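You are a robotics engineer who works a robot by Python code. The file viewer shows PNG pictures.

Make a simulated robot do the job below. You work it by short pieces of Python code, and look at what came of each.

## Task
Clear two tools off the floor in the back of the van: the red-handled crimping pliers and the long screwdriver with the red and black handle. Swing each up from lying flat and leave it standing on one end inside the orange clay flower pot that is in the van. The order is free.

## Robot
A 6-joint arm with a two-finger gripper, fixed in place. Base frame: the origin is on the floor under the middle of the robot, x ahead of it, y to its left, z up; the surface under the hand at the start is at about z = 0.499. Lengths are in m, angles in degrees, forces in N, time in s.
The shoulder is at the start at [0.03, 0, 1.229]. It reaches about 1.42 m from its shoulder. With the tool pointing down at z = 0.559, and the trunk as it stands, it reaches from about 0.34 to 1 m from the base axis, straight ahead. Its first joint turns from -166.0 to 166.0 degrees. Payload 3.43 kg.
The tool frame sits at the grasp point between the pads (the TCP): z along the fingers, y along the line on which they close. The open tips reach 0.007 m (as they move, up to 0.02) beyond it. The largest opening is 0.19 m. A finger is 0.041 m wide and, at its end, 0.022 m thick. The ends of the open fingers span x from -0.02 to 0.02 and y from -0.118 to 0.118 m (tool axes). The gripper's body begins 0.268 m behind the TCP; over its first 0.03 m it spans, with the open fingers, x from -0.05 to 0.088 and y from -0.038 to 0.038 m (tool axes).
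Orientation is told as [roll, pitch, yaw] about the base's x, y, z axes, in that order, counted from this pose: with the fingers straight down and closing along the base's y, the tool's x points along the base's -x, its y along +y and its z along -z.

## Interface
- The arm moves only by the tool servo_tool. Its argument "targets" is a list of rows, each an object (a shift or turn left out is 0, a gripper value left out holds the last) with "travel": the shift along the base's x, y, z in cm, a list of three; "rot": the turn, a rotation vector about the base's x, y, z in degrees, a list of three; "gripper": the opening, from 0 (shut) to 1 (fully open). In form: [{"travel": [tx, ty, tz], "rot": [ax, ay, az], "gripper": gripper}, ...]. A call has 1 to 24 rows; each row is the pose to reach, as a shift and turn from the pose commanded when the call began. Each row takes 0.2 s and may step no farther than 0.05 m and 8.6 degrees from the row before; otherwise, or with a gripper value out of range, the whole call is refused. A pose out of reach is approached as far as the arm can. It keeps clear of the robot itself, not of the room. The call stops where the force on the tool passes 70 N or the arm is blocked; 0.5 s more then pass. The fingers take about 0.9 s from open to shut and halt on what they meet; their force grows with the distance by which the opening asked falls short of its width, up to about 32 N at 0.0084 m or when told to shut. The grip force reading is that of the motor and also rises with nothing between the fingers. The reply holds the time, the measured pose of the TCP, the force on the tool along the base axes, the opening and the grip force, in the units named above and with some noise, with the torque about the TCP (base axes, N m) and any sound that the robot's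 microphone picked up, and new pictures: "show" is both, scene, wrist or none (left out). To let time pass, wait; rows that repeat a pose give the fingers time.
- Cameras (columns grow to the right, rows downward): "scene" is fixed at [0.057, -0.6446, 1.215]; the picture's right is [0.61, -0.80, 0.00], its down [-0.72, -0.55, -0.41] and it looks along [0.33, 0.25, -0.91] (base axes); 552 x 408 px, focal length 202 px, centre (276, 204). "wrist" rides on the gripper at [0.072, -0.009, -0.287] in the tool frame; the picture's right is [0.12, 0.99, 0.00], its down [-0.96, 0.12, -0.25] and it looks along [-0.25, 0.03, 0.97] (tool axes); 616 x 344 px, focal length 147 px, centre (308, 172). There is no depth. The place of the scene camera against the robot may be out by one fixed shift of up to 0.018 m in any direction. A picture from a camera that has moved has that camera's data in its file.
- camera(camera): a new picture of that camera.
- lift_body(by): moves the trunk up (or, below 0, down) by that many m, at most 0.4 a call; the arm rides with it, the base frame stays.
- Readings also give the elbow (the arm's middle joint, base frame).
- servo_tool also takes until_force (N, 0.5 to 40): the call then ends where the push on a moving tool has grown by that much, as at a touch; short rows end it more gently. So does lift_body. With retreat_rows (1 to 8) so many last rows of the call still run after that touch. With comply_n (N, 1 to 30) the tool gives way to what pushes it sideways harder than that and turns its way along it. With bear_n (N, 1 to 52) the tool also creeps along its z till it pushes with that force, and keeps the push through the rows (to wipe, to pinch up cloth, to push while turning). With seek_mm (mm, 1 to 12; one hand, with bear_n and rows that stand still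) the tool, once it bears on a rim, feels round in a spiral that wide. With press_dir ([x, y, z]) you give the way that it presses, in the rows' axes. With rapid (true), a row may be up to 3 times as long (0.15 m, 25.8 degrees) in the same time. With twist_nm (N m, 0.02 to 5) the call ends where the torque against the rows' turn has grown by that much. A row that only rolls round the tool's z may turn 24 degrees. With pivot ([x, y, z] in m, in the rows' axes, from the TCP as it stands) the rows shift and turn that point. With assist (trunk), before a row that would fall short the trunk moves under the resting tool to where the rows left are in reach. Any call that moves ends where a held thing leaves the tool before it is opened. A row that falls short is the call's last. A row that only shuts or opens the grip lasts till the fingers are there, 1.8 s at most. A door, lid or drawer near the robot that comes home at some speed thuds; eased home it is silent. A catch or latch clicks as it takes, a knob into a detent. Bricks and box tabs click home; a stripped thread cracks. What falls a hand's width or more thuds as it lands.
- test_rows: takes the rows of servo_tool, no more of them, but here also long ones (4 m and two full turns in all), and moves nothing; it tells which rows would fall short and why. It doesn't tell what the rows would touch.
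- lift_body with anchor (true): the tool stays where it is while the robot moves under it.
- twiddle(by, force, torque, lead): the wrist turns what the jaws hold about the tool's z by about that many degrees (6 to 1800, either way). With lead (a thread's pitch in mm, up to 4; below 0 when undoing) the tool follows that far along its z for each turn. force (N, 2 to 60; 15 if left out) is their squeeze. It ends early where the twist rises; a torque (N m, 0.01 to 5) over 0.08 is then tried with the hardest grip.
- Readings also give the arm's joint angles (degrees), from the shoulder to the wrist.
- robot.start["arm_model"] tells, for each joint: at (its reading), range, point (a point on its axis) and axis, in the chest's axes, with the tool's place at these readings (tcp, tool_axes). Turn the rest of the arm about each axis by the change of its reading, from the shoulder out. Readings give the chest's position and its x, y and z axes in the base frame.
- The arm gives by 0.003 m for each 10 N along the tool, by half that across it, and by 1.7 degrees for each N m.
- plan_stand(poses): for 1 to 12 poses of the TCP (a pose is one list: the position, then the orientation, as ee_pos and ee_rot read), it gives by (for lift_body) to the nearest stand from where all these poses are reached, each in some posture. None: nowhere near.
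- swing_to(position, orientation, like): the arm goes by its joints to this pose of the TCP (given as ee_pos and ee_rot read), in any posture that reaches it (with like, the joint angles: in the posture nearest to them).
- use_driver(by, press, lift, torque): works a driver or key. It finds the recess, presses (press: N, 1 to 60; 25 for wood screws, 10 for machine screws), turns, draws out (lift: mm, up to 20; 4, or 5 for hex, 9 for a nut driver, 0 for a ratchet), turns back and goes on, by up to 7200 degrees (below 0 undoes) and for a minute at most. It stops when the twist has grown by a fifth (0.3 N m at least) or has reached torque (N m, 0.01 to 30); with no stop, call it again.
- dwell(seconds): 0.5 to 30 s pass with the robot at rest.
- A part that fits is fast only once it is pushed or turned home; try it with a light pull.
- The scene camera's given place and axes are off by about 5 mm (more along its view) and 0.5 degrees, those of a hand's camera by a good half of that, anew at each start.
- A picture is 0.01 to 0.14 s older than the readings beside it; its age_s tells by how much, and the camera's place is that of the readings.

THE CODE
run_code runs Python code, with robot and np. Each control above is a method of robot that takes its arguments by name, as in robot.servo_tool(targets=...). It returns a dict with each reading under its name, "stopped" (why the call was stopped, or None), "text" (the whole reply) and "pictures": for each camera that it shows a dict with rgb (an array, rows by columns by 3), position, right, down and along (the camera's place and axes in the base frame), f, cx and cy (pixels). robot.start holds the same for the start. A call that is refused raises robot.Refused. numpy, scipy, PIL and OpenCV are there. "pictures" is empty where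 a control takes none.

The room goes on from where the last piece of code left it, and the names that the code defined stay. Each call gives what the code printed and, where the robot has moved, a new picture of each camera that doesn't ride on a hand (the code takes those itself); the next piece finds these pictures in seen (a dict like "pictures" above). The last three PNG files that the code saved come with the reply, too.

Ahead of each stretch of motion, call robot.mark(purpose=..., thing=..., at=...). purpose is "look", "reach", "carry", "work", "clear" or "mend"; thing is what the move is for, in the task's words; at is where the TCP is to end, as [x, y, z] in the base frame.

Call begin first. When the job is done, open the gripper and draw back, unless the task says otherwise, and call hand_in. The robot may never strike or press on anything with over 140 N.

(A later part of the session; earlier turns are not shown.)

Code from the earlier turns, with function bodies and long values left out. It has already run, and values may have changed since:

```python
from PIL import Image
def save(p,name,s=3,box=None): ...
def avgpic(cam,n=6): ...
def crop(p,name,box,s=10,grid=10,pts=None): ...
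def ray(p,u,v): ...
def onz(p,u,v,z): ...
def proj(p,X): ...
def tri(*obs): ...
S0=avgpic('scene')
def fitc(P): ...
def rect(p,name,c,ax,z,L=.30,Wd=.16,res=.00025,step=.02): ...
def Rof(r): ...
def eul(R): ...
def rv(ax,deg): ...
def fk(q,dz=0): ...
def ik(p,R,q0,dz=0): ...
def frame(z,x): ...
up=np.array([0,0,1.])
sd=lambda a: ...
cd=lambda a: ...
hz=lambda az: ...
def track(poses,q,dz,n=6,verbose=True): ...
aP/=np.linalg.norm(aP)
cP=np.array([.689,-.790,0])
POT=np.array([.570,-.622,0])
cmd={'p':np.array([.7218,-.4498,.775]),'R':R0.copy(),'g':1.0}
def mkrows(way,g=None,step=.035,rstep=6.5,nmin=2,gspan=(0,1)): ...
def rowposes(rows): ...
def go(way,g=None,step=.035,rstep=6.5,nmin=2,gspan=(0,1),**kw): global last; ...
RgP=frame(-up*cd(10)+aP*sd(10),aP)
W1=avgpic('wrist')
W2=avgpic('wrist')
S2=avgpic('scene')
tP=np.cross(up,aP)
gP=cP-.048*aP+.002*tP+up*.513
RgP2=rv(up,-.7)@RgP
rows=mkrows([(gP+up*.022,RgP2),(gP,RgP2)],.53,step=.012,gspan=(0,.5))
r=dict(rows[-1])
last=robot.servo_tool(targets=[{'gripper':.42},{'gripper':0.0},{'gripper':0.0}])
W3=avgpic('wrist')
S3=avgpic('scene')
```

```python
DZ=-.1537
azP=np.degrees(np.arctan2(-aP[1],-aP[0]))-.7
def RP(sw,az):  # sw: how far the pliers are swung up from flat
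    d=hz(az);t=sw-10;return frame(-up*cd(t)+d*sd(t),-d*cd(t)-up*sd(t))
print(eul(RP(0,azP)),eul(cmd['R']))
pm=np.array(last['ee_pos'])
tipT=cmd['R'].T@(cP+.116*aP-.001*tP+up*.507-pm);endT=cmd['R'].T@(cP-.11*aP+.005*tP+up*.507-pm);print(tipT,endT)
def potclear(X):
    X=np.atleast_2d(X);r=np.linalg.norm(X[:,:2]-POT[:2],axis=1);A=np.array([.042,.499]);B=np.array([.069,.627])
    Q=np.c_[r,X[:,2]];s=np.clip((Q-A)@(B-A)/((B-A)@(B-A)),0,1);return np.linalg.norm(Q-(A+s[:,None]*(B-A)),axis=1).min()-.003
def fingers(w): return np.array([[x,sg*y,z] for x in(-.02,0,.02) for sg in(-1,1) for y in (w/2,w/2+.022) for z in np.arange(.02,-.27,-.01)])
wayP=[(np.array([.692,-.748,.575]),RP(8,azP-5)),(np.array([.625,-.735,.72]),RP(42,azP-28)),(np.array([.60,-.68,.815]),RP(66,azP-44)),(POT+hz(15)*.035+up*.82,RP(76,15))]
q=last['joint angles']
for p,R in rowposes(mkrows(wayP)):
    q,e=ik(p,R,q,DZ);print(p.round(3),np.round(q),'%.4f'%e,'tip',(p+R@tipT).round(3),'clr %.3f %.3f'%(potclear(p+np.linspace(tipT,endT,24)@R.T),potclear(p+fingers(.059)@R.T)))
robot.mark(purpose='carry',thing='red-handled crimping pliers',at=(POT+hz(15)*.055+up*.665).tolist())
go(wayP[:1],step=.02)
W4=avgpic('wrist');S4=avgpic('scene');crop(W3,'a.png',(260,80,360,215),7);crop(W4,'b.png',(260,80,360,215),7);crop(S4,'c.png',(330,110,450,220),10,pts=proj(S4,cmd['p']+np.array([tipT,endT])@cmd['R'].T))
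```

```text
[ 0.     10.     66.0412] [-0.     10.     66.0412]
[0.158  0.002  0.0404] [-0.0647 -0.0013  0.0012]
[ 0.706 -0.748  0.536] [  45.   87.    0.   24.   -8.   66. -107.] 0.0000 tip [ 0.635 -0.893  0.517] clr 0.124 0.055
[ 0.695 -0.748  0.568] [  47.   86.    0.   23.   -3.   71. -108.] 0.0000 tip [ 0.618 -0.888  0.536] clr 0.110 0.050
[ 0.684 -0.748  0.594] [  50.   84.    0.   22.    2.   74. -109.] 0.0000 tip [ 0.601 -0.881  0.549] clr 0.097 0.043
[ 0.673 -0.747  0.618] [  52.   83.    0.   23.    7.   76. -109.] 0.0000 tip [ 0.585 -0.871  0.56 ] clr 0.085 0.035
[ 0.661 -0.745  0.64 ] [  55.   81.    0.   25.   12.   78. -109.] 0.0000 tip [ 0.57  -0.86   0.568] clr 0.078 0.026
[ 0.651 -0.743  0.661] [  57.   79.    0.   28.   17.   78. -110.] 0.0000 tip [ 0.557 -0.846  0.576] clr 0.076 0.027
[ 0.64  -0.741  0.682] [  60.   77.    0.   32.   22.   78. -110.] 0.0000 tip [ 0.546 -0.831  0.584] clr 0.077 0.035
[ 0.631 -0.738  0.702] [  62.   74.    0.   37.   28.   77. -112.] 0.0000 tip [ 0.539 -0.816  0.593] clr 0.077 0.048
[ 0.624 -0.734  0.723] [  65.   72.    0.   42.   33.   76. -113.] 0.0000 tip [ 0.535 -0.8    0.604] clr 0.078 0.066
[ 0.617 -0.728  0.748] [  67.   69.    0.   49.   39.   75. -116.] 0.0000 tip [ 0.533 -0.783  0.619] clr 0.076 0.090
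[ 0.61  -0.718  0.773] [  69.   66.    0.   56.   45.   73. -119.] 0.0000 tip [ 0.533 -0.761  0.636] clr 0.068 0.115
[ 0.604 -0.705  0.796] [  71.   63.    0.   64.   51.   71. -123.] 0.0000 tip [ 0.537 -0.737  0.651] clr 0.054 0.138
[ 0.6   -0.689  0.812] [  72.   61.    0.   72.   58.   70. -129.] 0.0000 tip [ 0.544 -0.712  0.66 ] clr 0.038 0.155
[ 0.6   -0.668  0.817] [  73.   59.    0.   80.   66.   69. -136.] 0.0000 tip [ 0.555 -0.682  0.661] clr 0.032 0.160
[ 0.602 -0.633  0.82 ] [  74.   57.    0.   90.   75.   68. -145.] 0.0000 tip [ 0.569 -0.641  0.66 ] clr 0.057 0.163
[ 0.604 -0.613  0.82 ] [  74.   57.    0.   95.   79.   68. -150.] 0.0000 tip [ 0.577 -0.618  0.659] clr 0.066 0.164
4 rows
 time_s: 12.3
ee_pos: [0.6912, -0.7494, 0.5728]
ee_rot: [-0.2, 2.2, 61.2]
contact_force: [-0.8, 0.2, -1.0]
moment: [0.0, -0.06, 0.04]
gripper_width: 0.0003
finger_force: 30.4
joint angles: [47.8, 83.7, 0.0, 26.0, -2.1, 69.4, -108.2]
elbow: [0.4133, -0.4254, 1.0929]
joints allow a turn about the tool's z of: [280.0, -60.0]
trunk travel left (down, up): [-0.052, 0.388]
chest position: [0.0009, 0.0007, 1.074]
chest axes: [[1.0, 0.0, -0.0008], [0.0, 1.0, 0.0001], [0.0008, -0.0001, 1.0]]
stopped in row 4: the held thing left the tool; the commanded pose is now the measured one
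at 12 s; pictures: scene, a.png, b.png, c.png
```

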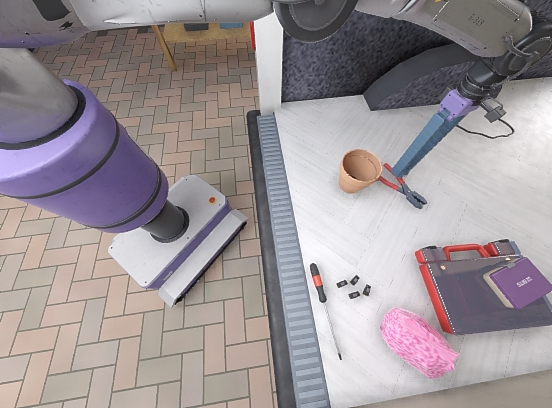

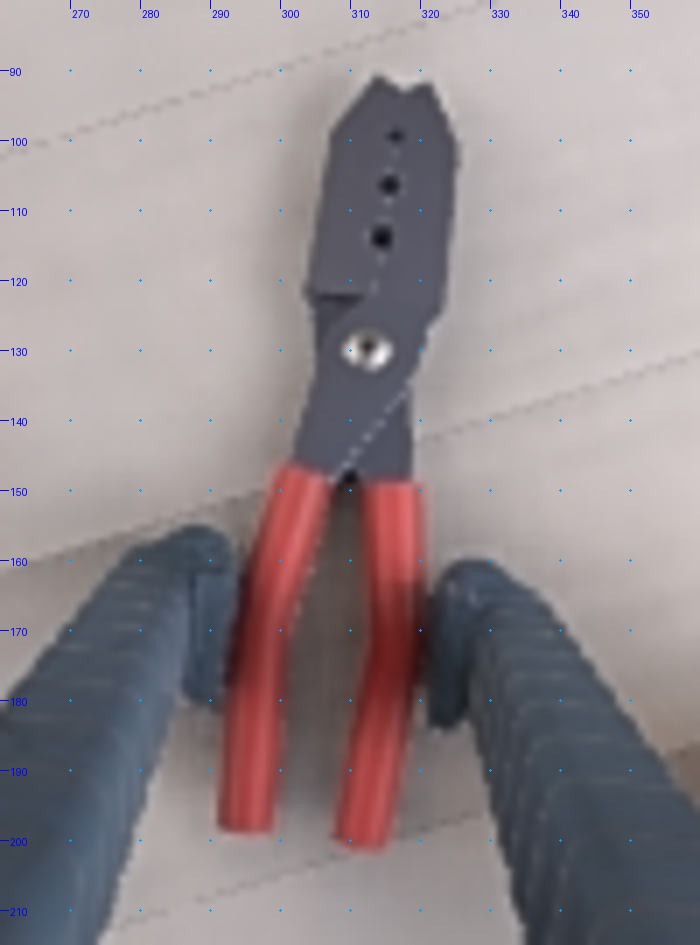

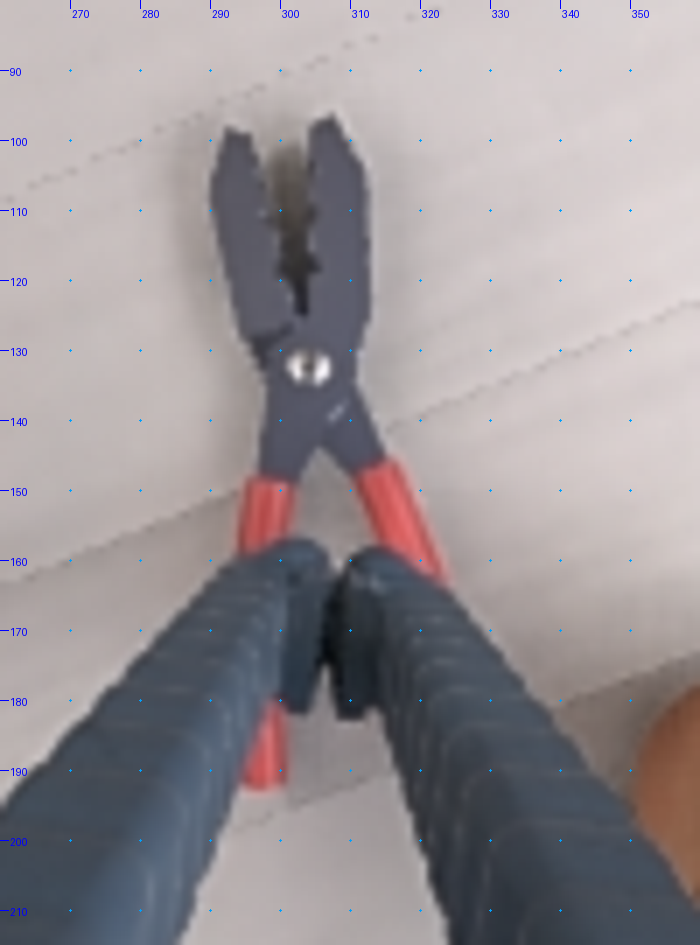

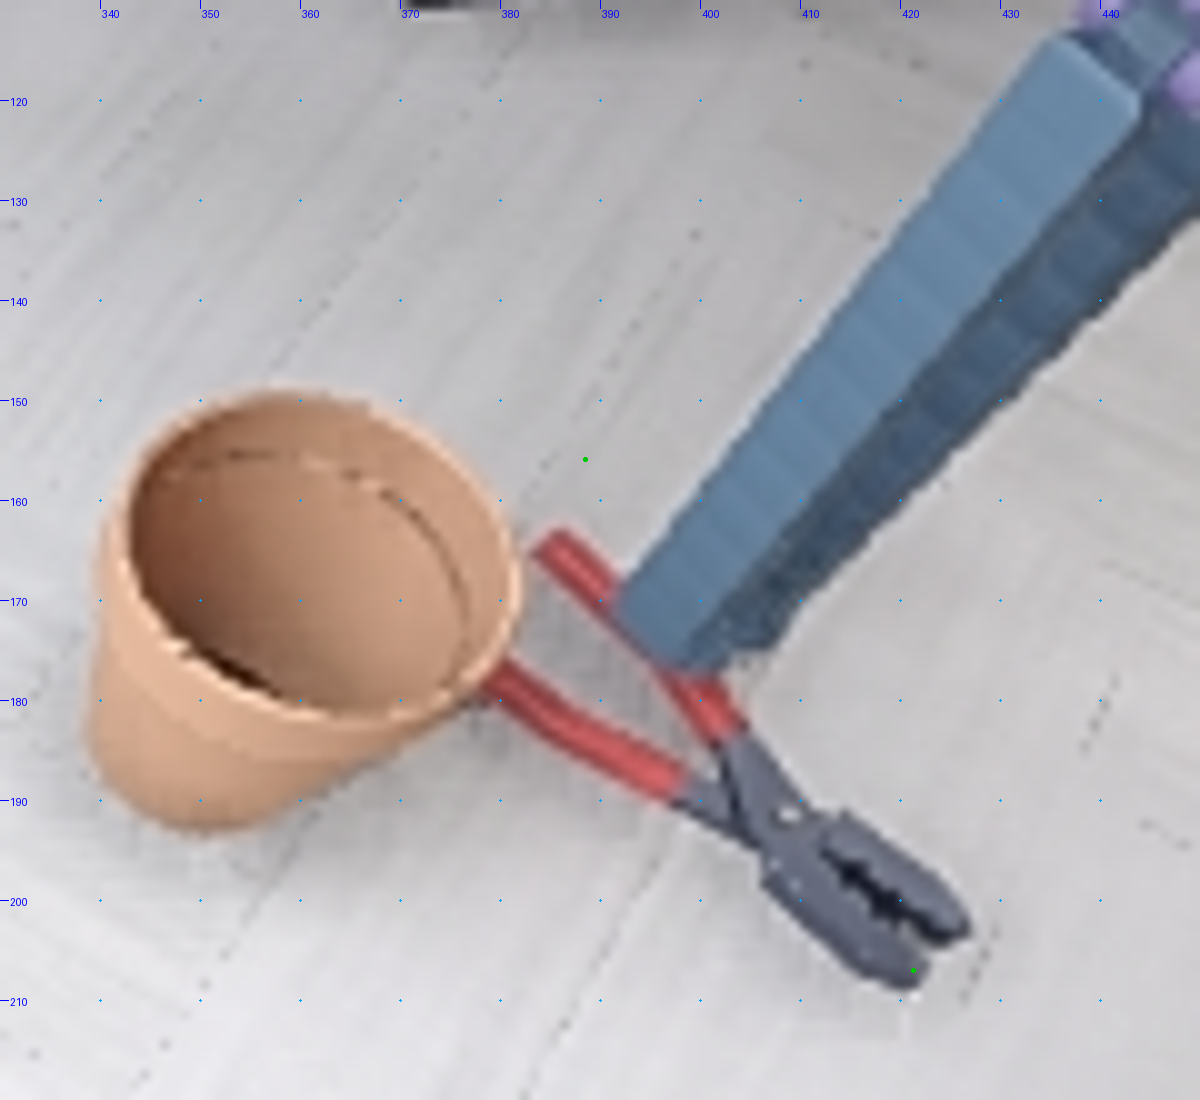

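```python
def enh(p,g=.6):
    q=dict(p);q['rgb']=255*(np.clip(p['rgb'],0,255)/255)**g;return q
def multi(items,name):
    ims=[]
    for p,box,s in items:
        crop(p,'/tmp/t.png',box,s,5);ims.append(Image.open('/tmp/t.png').copy())
    im=Image.new('RGB',(sum(i.width for i in ims),max(i.height for i in ims)));x=0
    for i in ims: im.paste(i,(x,0));x+=i.width
    im.save(name)
def con(p,lo=20,hi=170):
    q=dict(p);q['rgb']=255*np.clip((p['rgb']-lo)/(hi-lo),0,1);return q
multi([(con(S0,50,200),(312,48,342,82),18),(con(S0,20,200),(372,74,400,108),18),(con(W4,0,140),(292,152,322,186),18)],'a.png')
multi([(con(S0,30,200),(390,176,430,212),18),(con(S4,30,200),(390,176,430,212),18)],'b.png')
a2=hz(-104.5);c2=np.array([.678,-.796,0])
rect(W4,'c.png',c2,a2,.511)
```

```text
at 12 s; pictures: t.png, b.png, c.png
```

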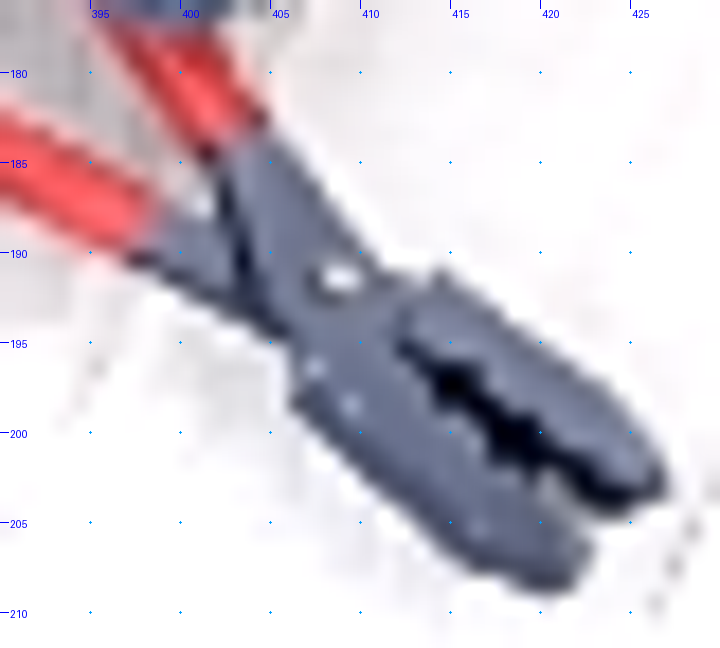

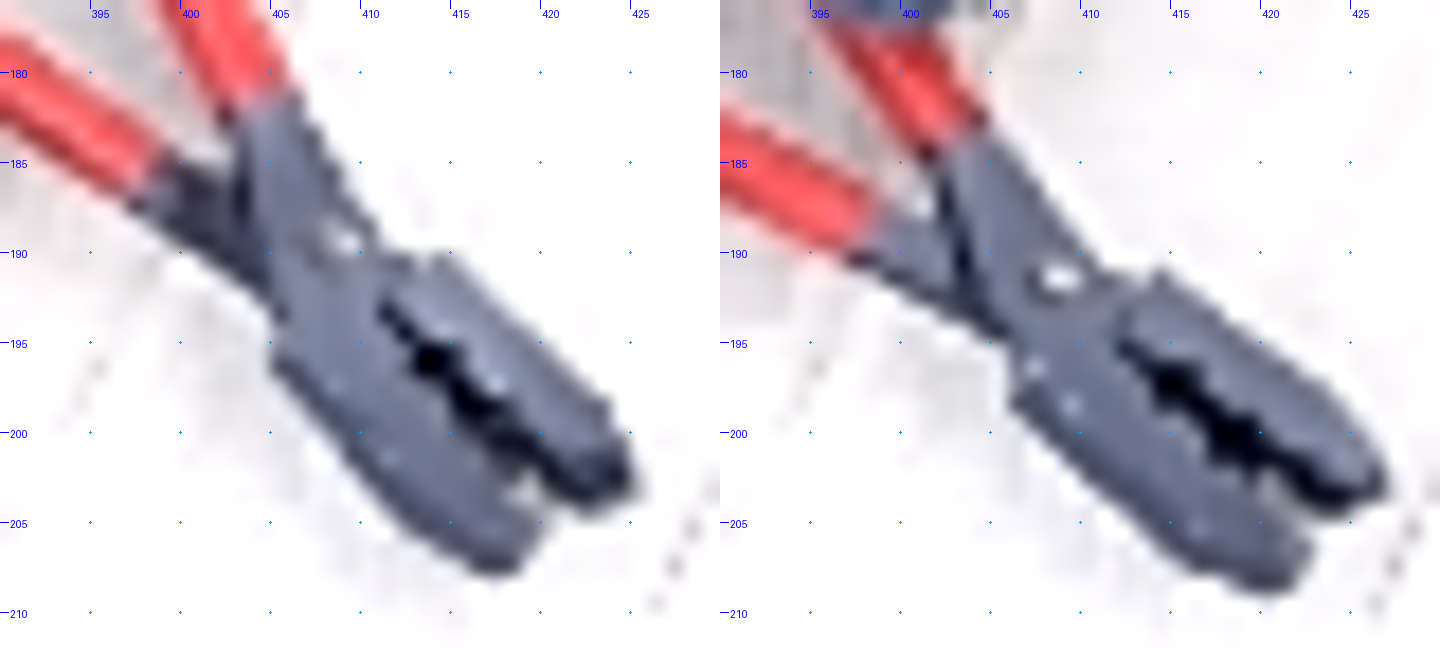

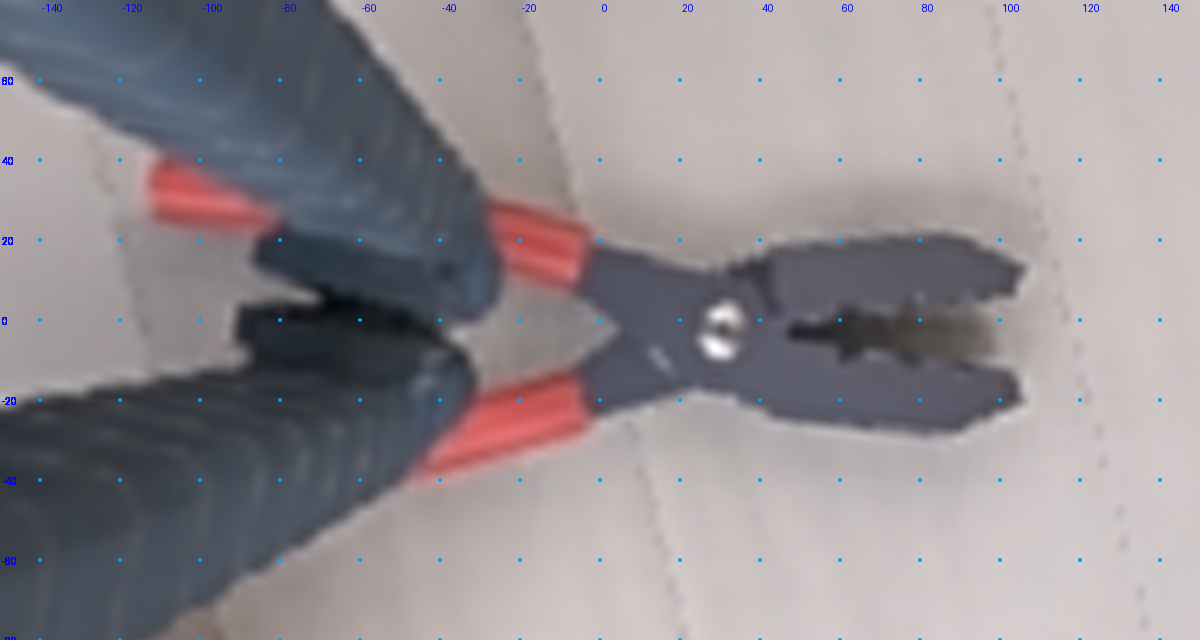

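View /workdir/runs/start0/a.png

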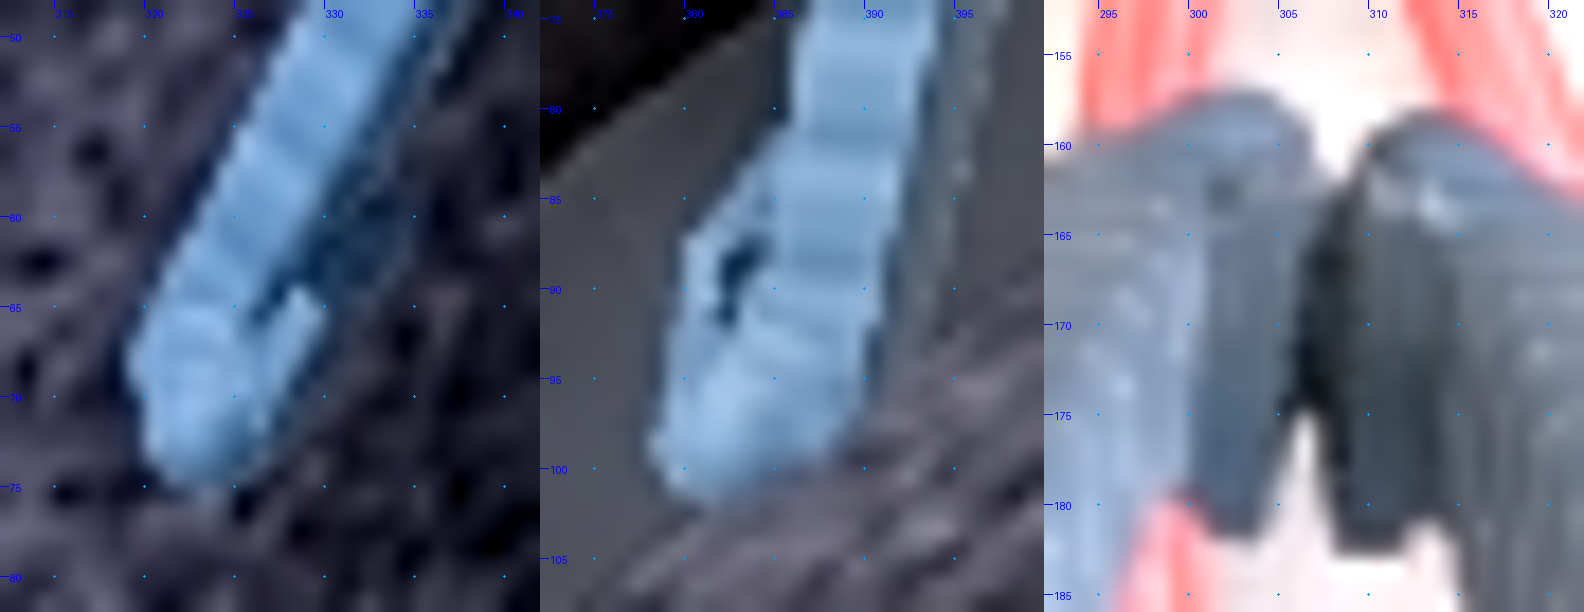

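```python
t2=np.cross(up,a2)
g2=c2+.0155*a2-.002*t2+up*.519
Rg2=frame(-up+a2*np.tan(np.radians(12))+t2*np.tan(np.radians(1.5)),a2)
print(ik(g2,Rg2,last['joint angles'],DZ))
tr=robot.test_rows(targets=mkrows([(g2+up*.025,Rg2),(g2-up*.006,Rg2)],.37))['text'];print(tr)
if 'every row' in tr:
    robot.mark(purpose='mend',thing='red-handled crimping pliers',at=g2.tolist())
    go([(g2+up*.025,Rg2)],.37,step=.022,gspan=(0,.7))
    W5=avgpic('wrist');S5=avgpic('scene');rect(W5,'b.png',c2,a2,.511);crop(S5,'c.png',(330,110,450,220),10)
```

```text
(array([  47.9944,   85.3389,    0.    ,   31.2439,  -11.072 ,   55.9966,
       -117.7271]), np.float64(5.5552152226447267e-14))
every row is in reach
5 rows
 time_s: 13.9
ee_pos: [0.6718, -0.8085, 0.5441]
ee_rot: [-1.5, 11.8, 75.2]
contact_force: [-0.6, 0.2, 0.0]
moment: [0.0, 0.04, -0.02]
gripper_width: 0.0699
finger_force: 0.1
joint angles: [48.0, 82.1, 0.0, 35.1, -11.0, 55.5, -117.7]
elbow: [0.4129, -0.4223, 1.1076]
joints allow a turn about the tool's z of: [290.0, -50.0]
trunk travel left (down, up): [-0.052, 0.388]
chest position: [0.0012, 0.0005, 1.074]
chest axes: [[1.0, 0.0, -0.0011], [0.0, 1.0, 0.0004], [0.0011, -0.0004, 1.0]]
at 14 s; pictures: scene, b.png, c.png
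```

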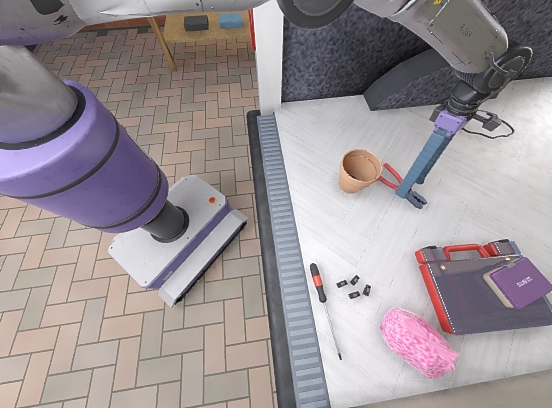

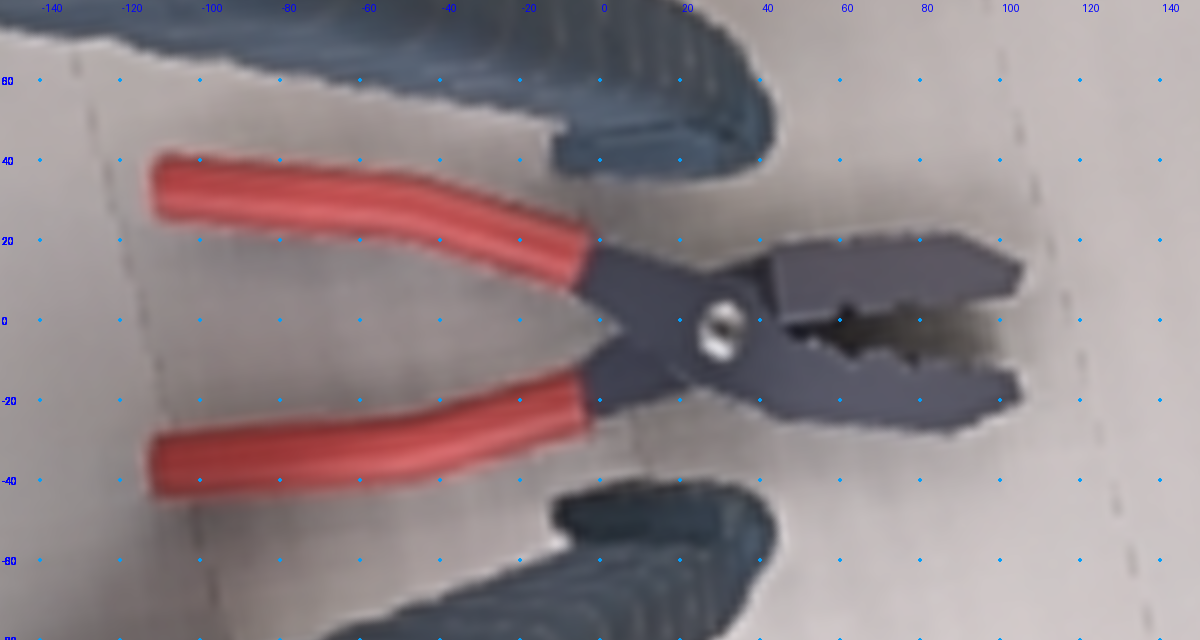

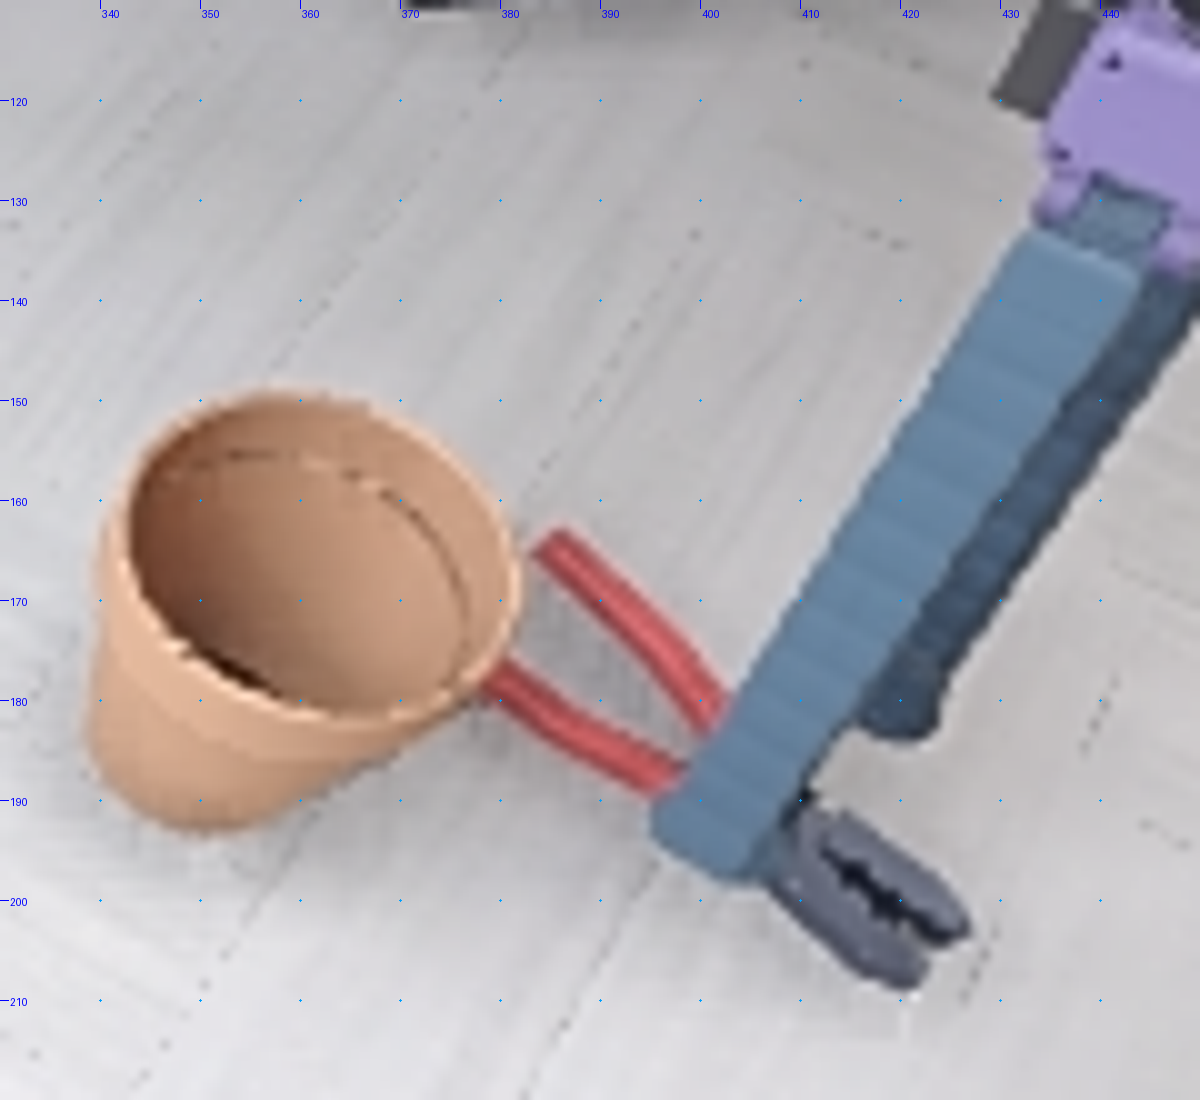

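```python
g2=g2-.002*a2
rows=mkrows([(g2-up*.005,Rg2)],.30,step=.004,gspan=(0,.5))
r=dict(rows[-1]);r['travel']=list(np.array(r['travel'])+[0,0,.1]);rows.append(r)
last=robot.servo_tool(targets=rows,until_force=3.5,retreat_rows=1);print(last['text'])
cmd['p']=np.array(last['ee_pos']);cmd['R']=Rg2;cmd['g']=.30
if last['ee_pos'][2]<.523:
    last=robot.servo_tool(targets=[{'gripper':.23},{'gripper':.17},{'gripper':0.0},{'gripper':0.0}]);print(last['text']);cmd['g']=0
W6=avgpic('wrist');S6=avgpic('scene');rect(W6,'b.png',c2,a2,.511);crop(S6,'c.png',(330,110,450,220),10)
```

```text
time_s: 16.7
ee_pos: [0.6719, -0.8075, 0.5241]
ee_rot: [-1.5, 11.9, 75.2]
contact_force: [0.1, 0.4, 0.1]
moment: [0.0, 0.01, -0.01]
gripper_width: 0.057
finger_force: 0.1
joint angles: [47.8, 83.8, 0.0, 33.9, -11.3, 54.9, -117.3]
elbow: [0.4124, -0.4234, 1.0928]
joints allow a turn about the tool's z of: [290.0, -50.0]
a touch in row 8; it went on from row 10
trunk travel left (down, up): [-0.052, 0.388]
chest position: [0.001, 0.0007, 1.074]
chest axes: [[1.0, 0.0, -0.0009], [0.0, 1.0, 0.0002], [0.0009, -0.0002, 1.0]]
at 17 s; pictures: scene, b.png, c.png
```

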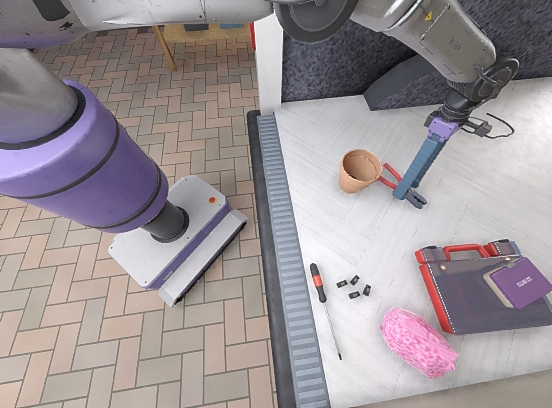

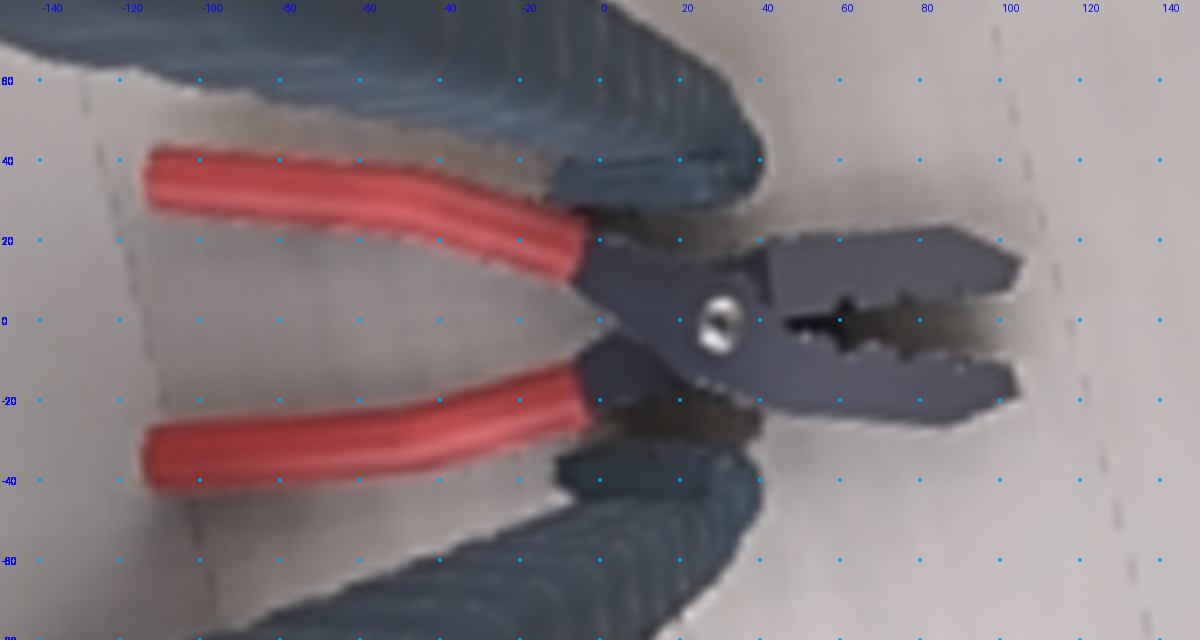

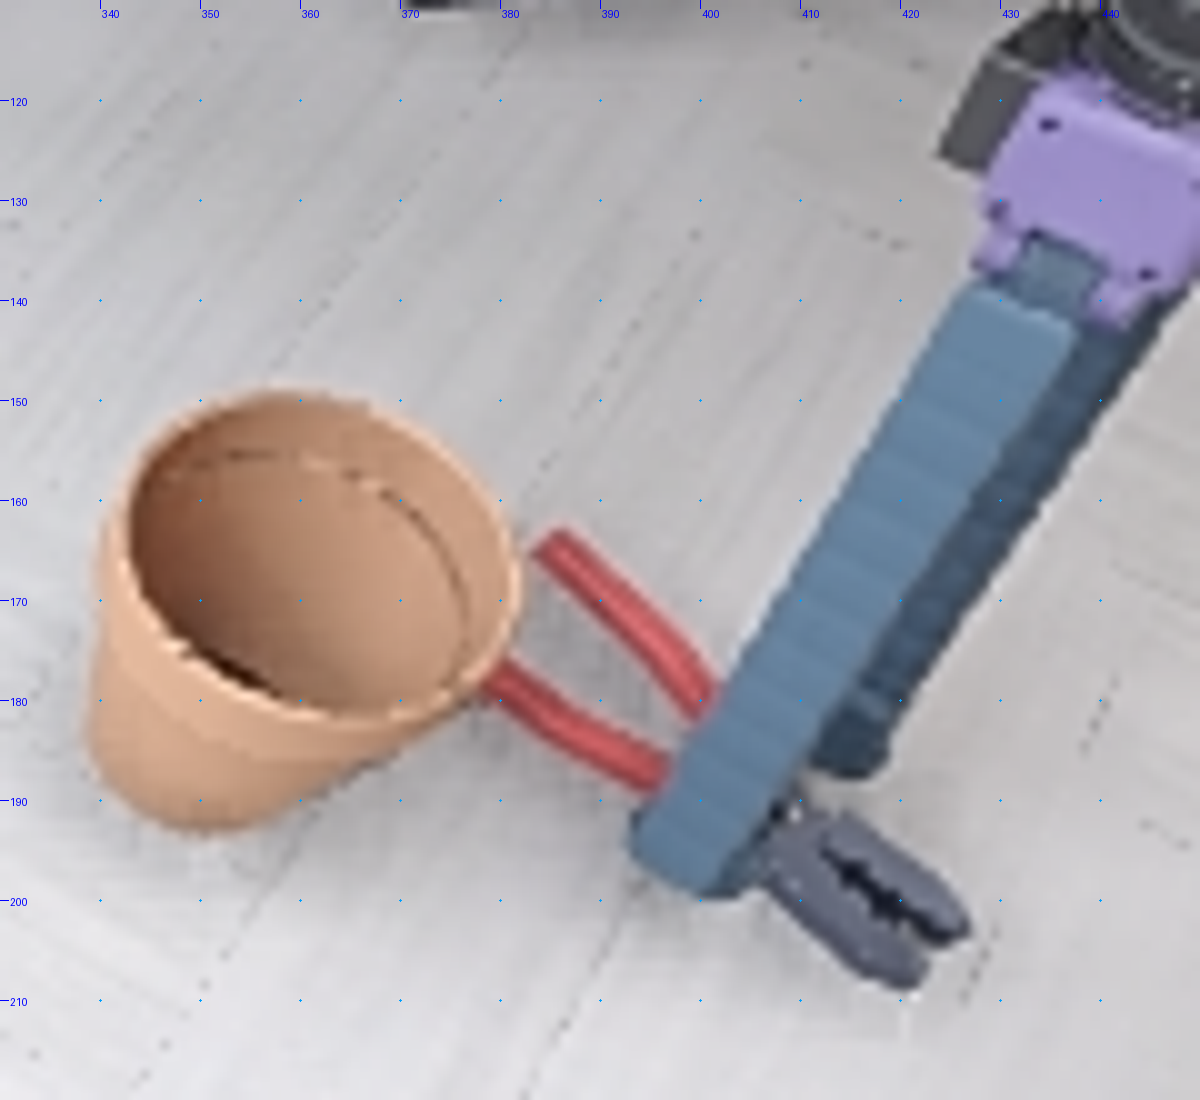

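```python
d=list((.002*a2-up*.003)*100)
last=robot.servo_tool(targets=[{'travel':d,'gripper':.27},{'travel':d,'gripper':.22},{'travel':d,'gripper':.17},{'travel':d,'gripper':0.0},{'travel':d,'gripper':0.0}]);print(last['text']);cmd['g']=0;cmd['p']=cmd['p']+np.array(d)/100
W6=avgpic('wrist');S6=avgpic('scene');rect(W6,'b.png',c2,a2,.511);crop(S6,'c.png',(330,110,450,220),10)
```

```text
time_s: 18.6
ee_pos: [0.6709, -0.8101, 0.522]
ee_rot: [-1.4, 11.8, 75.2]
contact_force: [0.7, 0.3, 4.6]
mean force: [-0.68, 0.58, 3.72]
moment: [0.2, 0.19, 0.0]
gripper_width: 0.0339
finger_force: 31.7
joint angles: [48.0, 84.3, 0.0, 33.0, -11.1, 55.5, -117.6]
elbow: [0.4112, -0.4255, 1.0876]
joints allow a turn about the tool's z of: [290.0, -50.0]
trunk travel left (down, up): [-0.052, 0.388]
chest position: [0.001, 0.0008, 1.0739]
chest axes: [[1.0, 0.0, -0.001], [0.0, 1.0, 0.0001], [0.001, -0.0001, 1.0]]
heard: thud
at 19 s; pictures: scene, b.png, c.png
```

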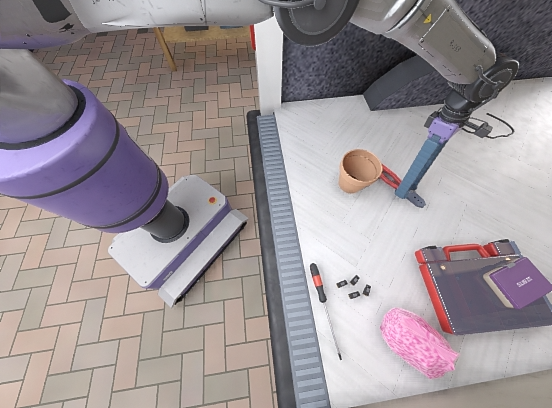

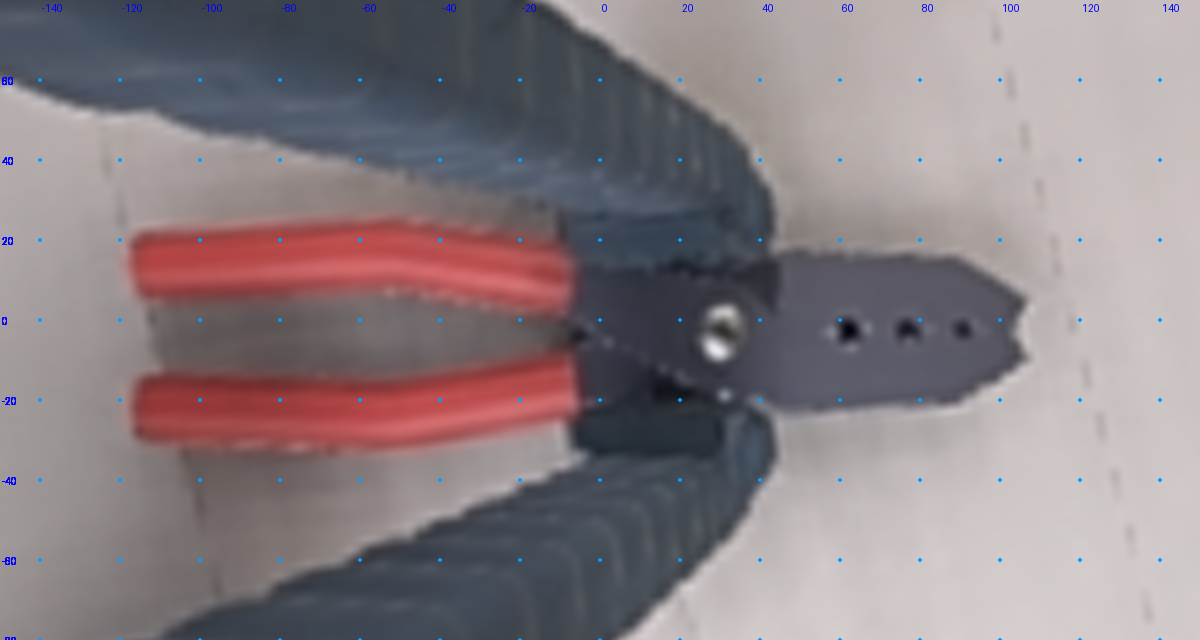

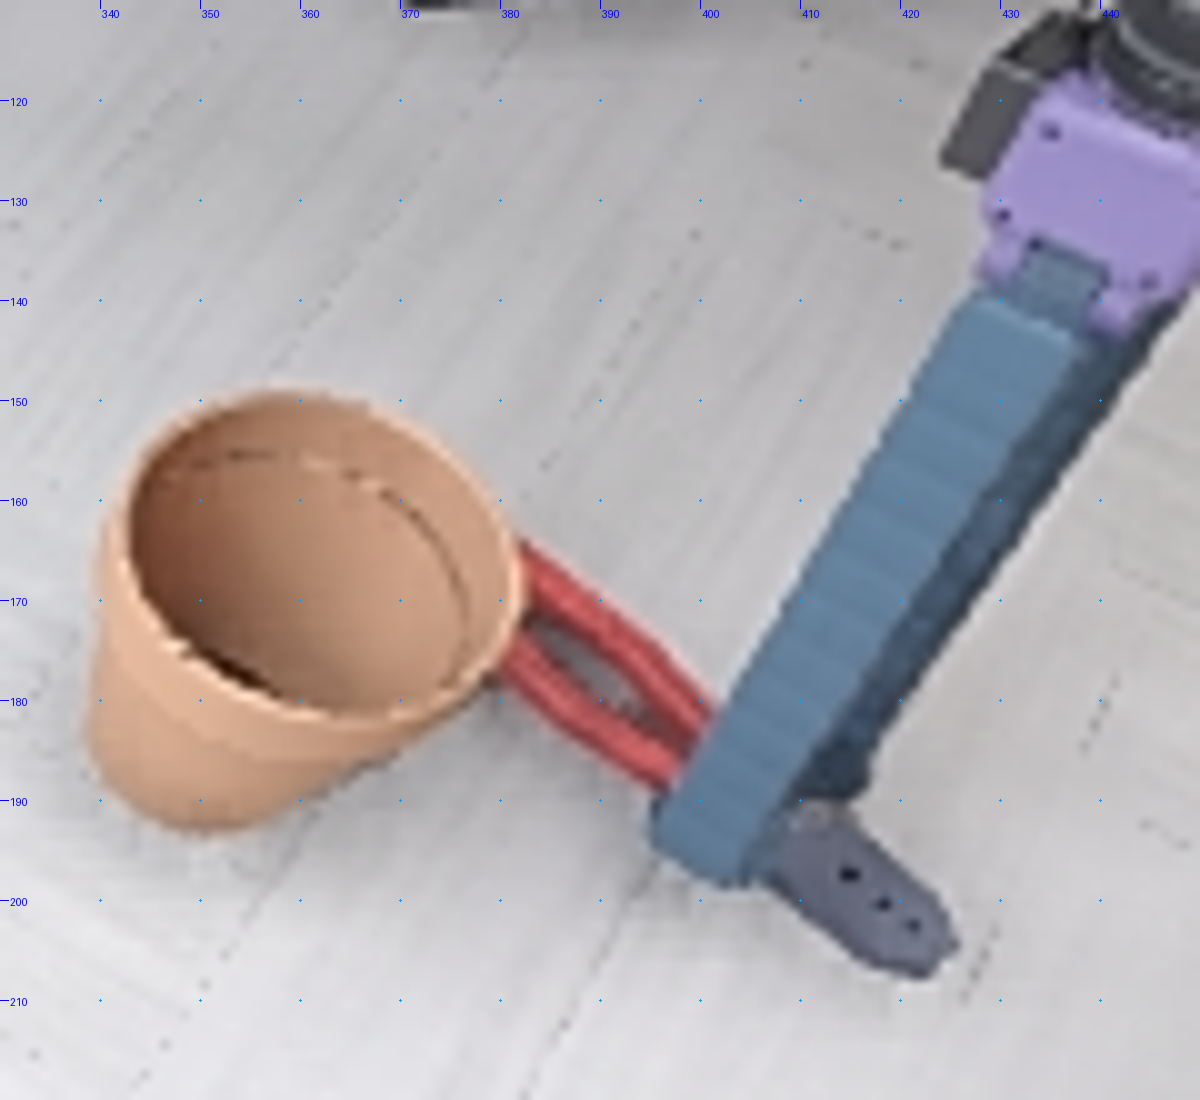

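```python
pm=np.array(last['ee_pos']);Rm=Rof(last['ee_rot'])
tipT=Rm.T@(c2+.106*a2-.002*t2+up*.5065-pm);endT=Rm.T@(c2-.119*a2-.003*t2+up*.5065-pm);print(tipT,endT)
robot.mark(purpose='carry',thing='red-handled crimping pliers',at=(POT+hz(15)*.015+up*.61).tolist())
rows=mkrows([(cmd['p']+np.array([-.004,.006,.033]),Rg2)],step=.009);rows+= [rows[-1]]*2
last=robot.servo_tool(targets=rows);print(last['text']);cmd['p']=cmd['p']+np.array([-.004,.006,.033])
W7=avgpic('wrist');S7=avgpic('scene');multi([(W6,(275,105,345,235),7),(W7,(275,105,345,235),7)],'a.png');crop(S7,'c.png',(330,110,450,220),10,pts=proj(S7,np.array(last['ee_pos'])+np.array([tipT,endT])@cmd['R'].T))
```

```text
[ 0.0855 -0.001   0.0337] [-0.1348  0.0001 -0.0123]
time_s: 19.9
ee_pos: [0.6696, -0.8046, 0.5484]
ee_rot: [-1.5, 12.2, 75.1]
contact_force: [0.4, -0.1, 0.4]
moment: [0.0, -0.02, 0.0]
gripper_width: 0.0
finger_force: 27.3
joint angles: [47.8, 80.4, 0.0, 38.5, -11.6, 53.6, -116.8]
elbow: [0.4108, -0.4216, 1.1247]
joints allow a turn about the tool's z of: [290.0, -50.0]
trunk travel left (down, up): [-0.052, 0.388]
chest position: [0.0009, 0.0009, 1.074]
chest axes: [[1.0, 0.0, -0.0008], [0.0, 1.0, 0.0], [0.0008, 0.0, 1.0]]
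stopped in row 5: the held thing left the tool; the commanded pose is now the measured one
at 20 s; pictures: scene, t.png, a.png, c.png
```

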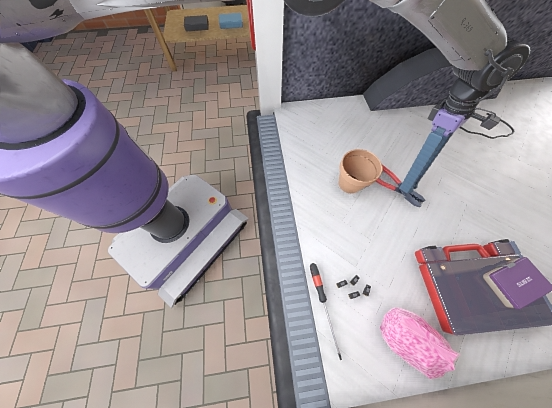

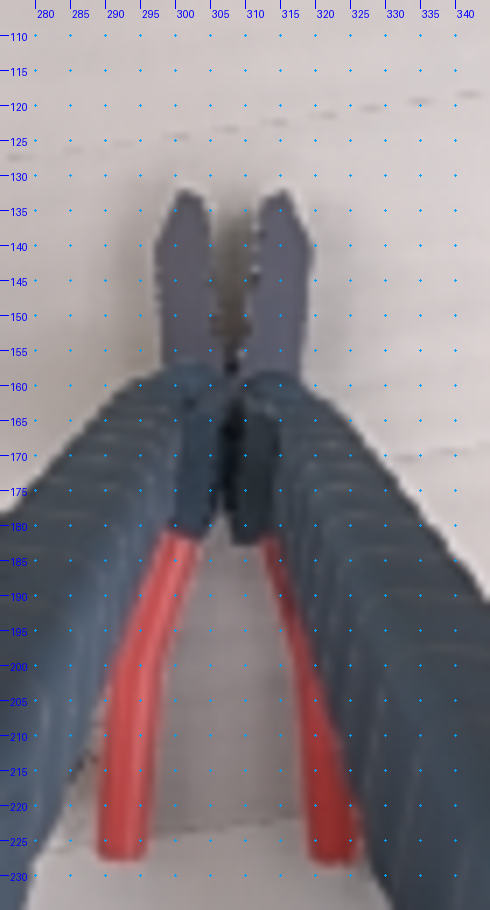

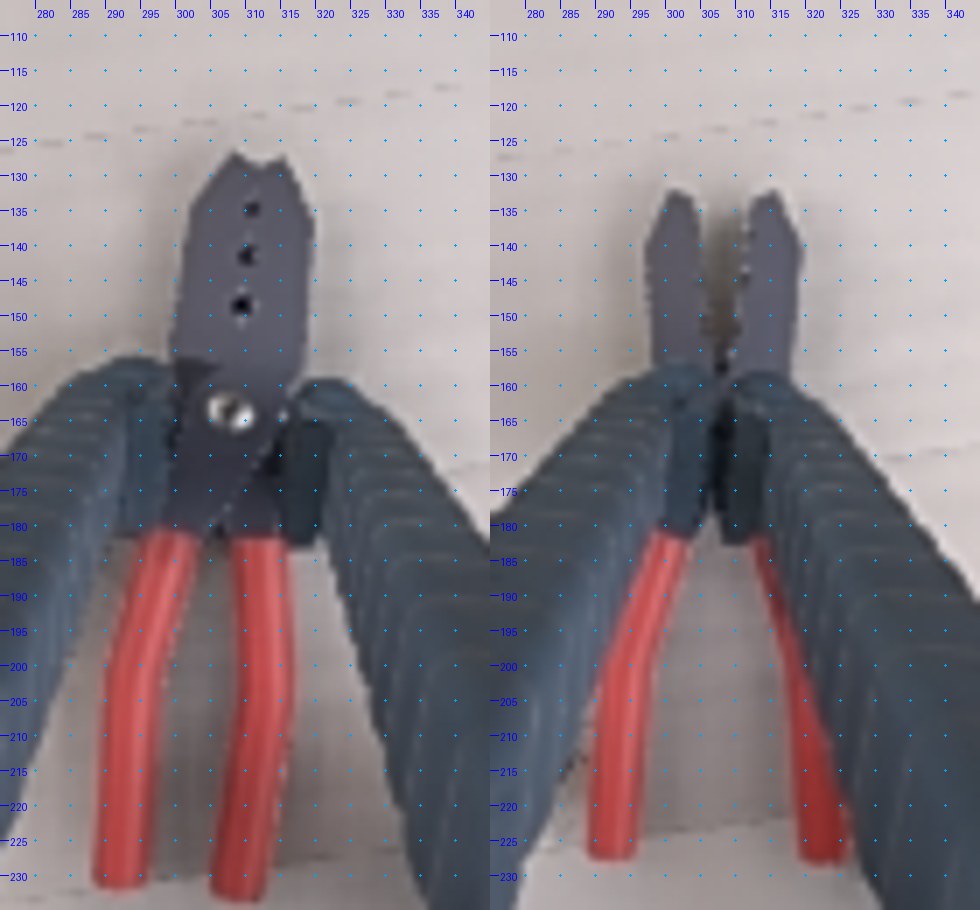

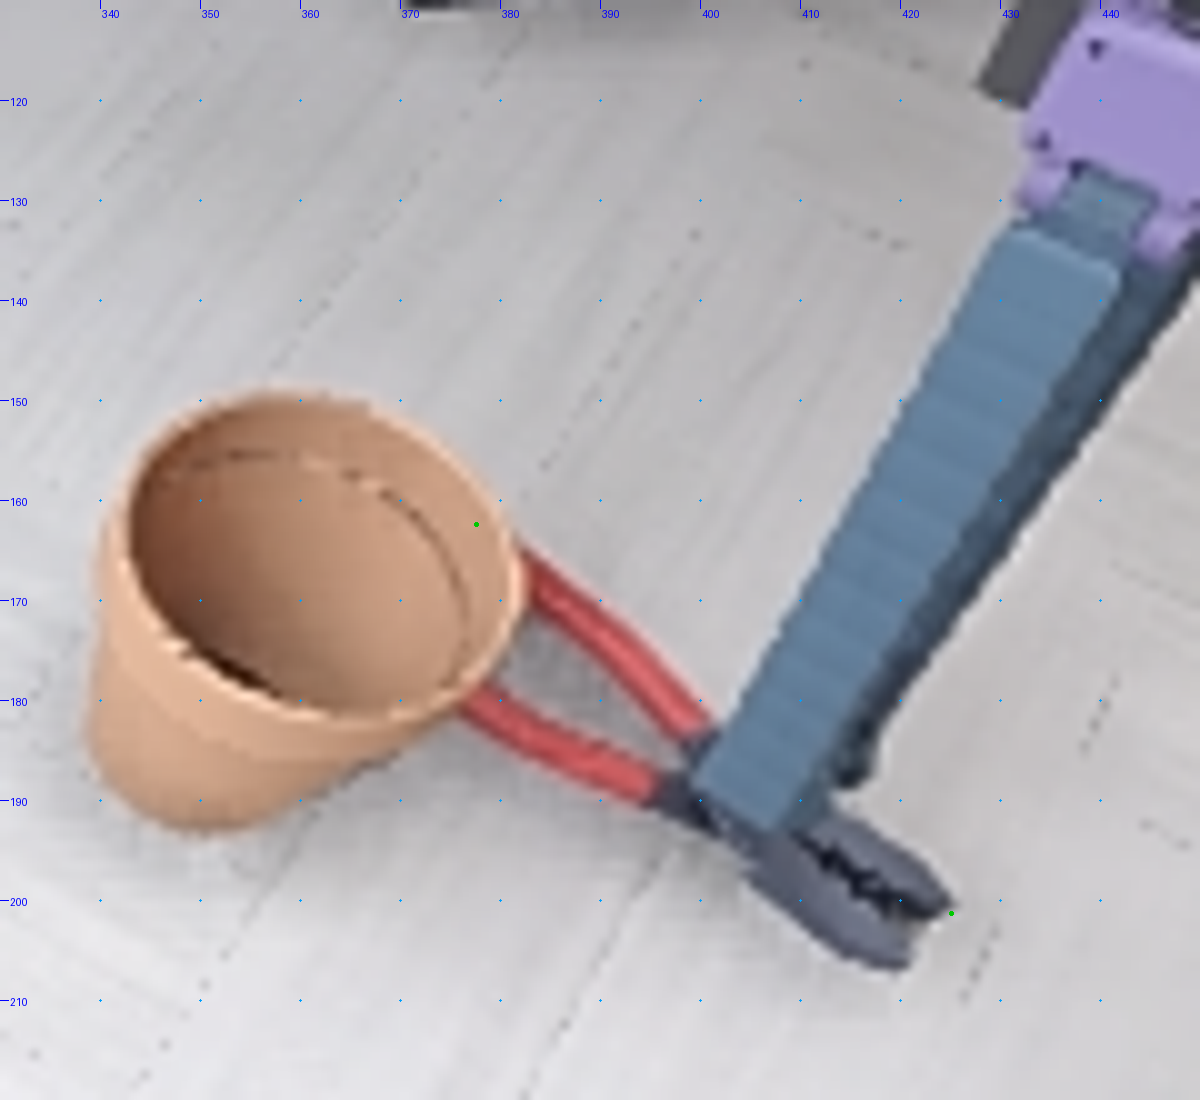

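```python
cmd['p']=np.array(last['ee_pos']);cmd['R']=Rof(last['ee_rot'])
a3=hz(-99.5);t3=np.cross(up,a3);c3=np.array([.671,-.788,0])
rect(W7,'b.png',c3,a3,.511)
rect(W1,'a.png',(.6,-.75),(1,0),.499,L=.6,Wd=.6,res=.0006,step=.05)
```

```text
at 20 s; pictures: b.png, a.png
```

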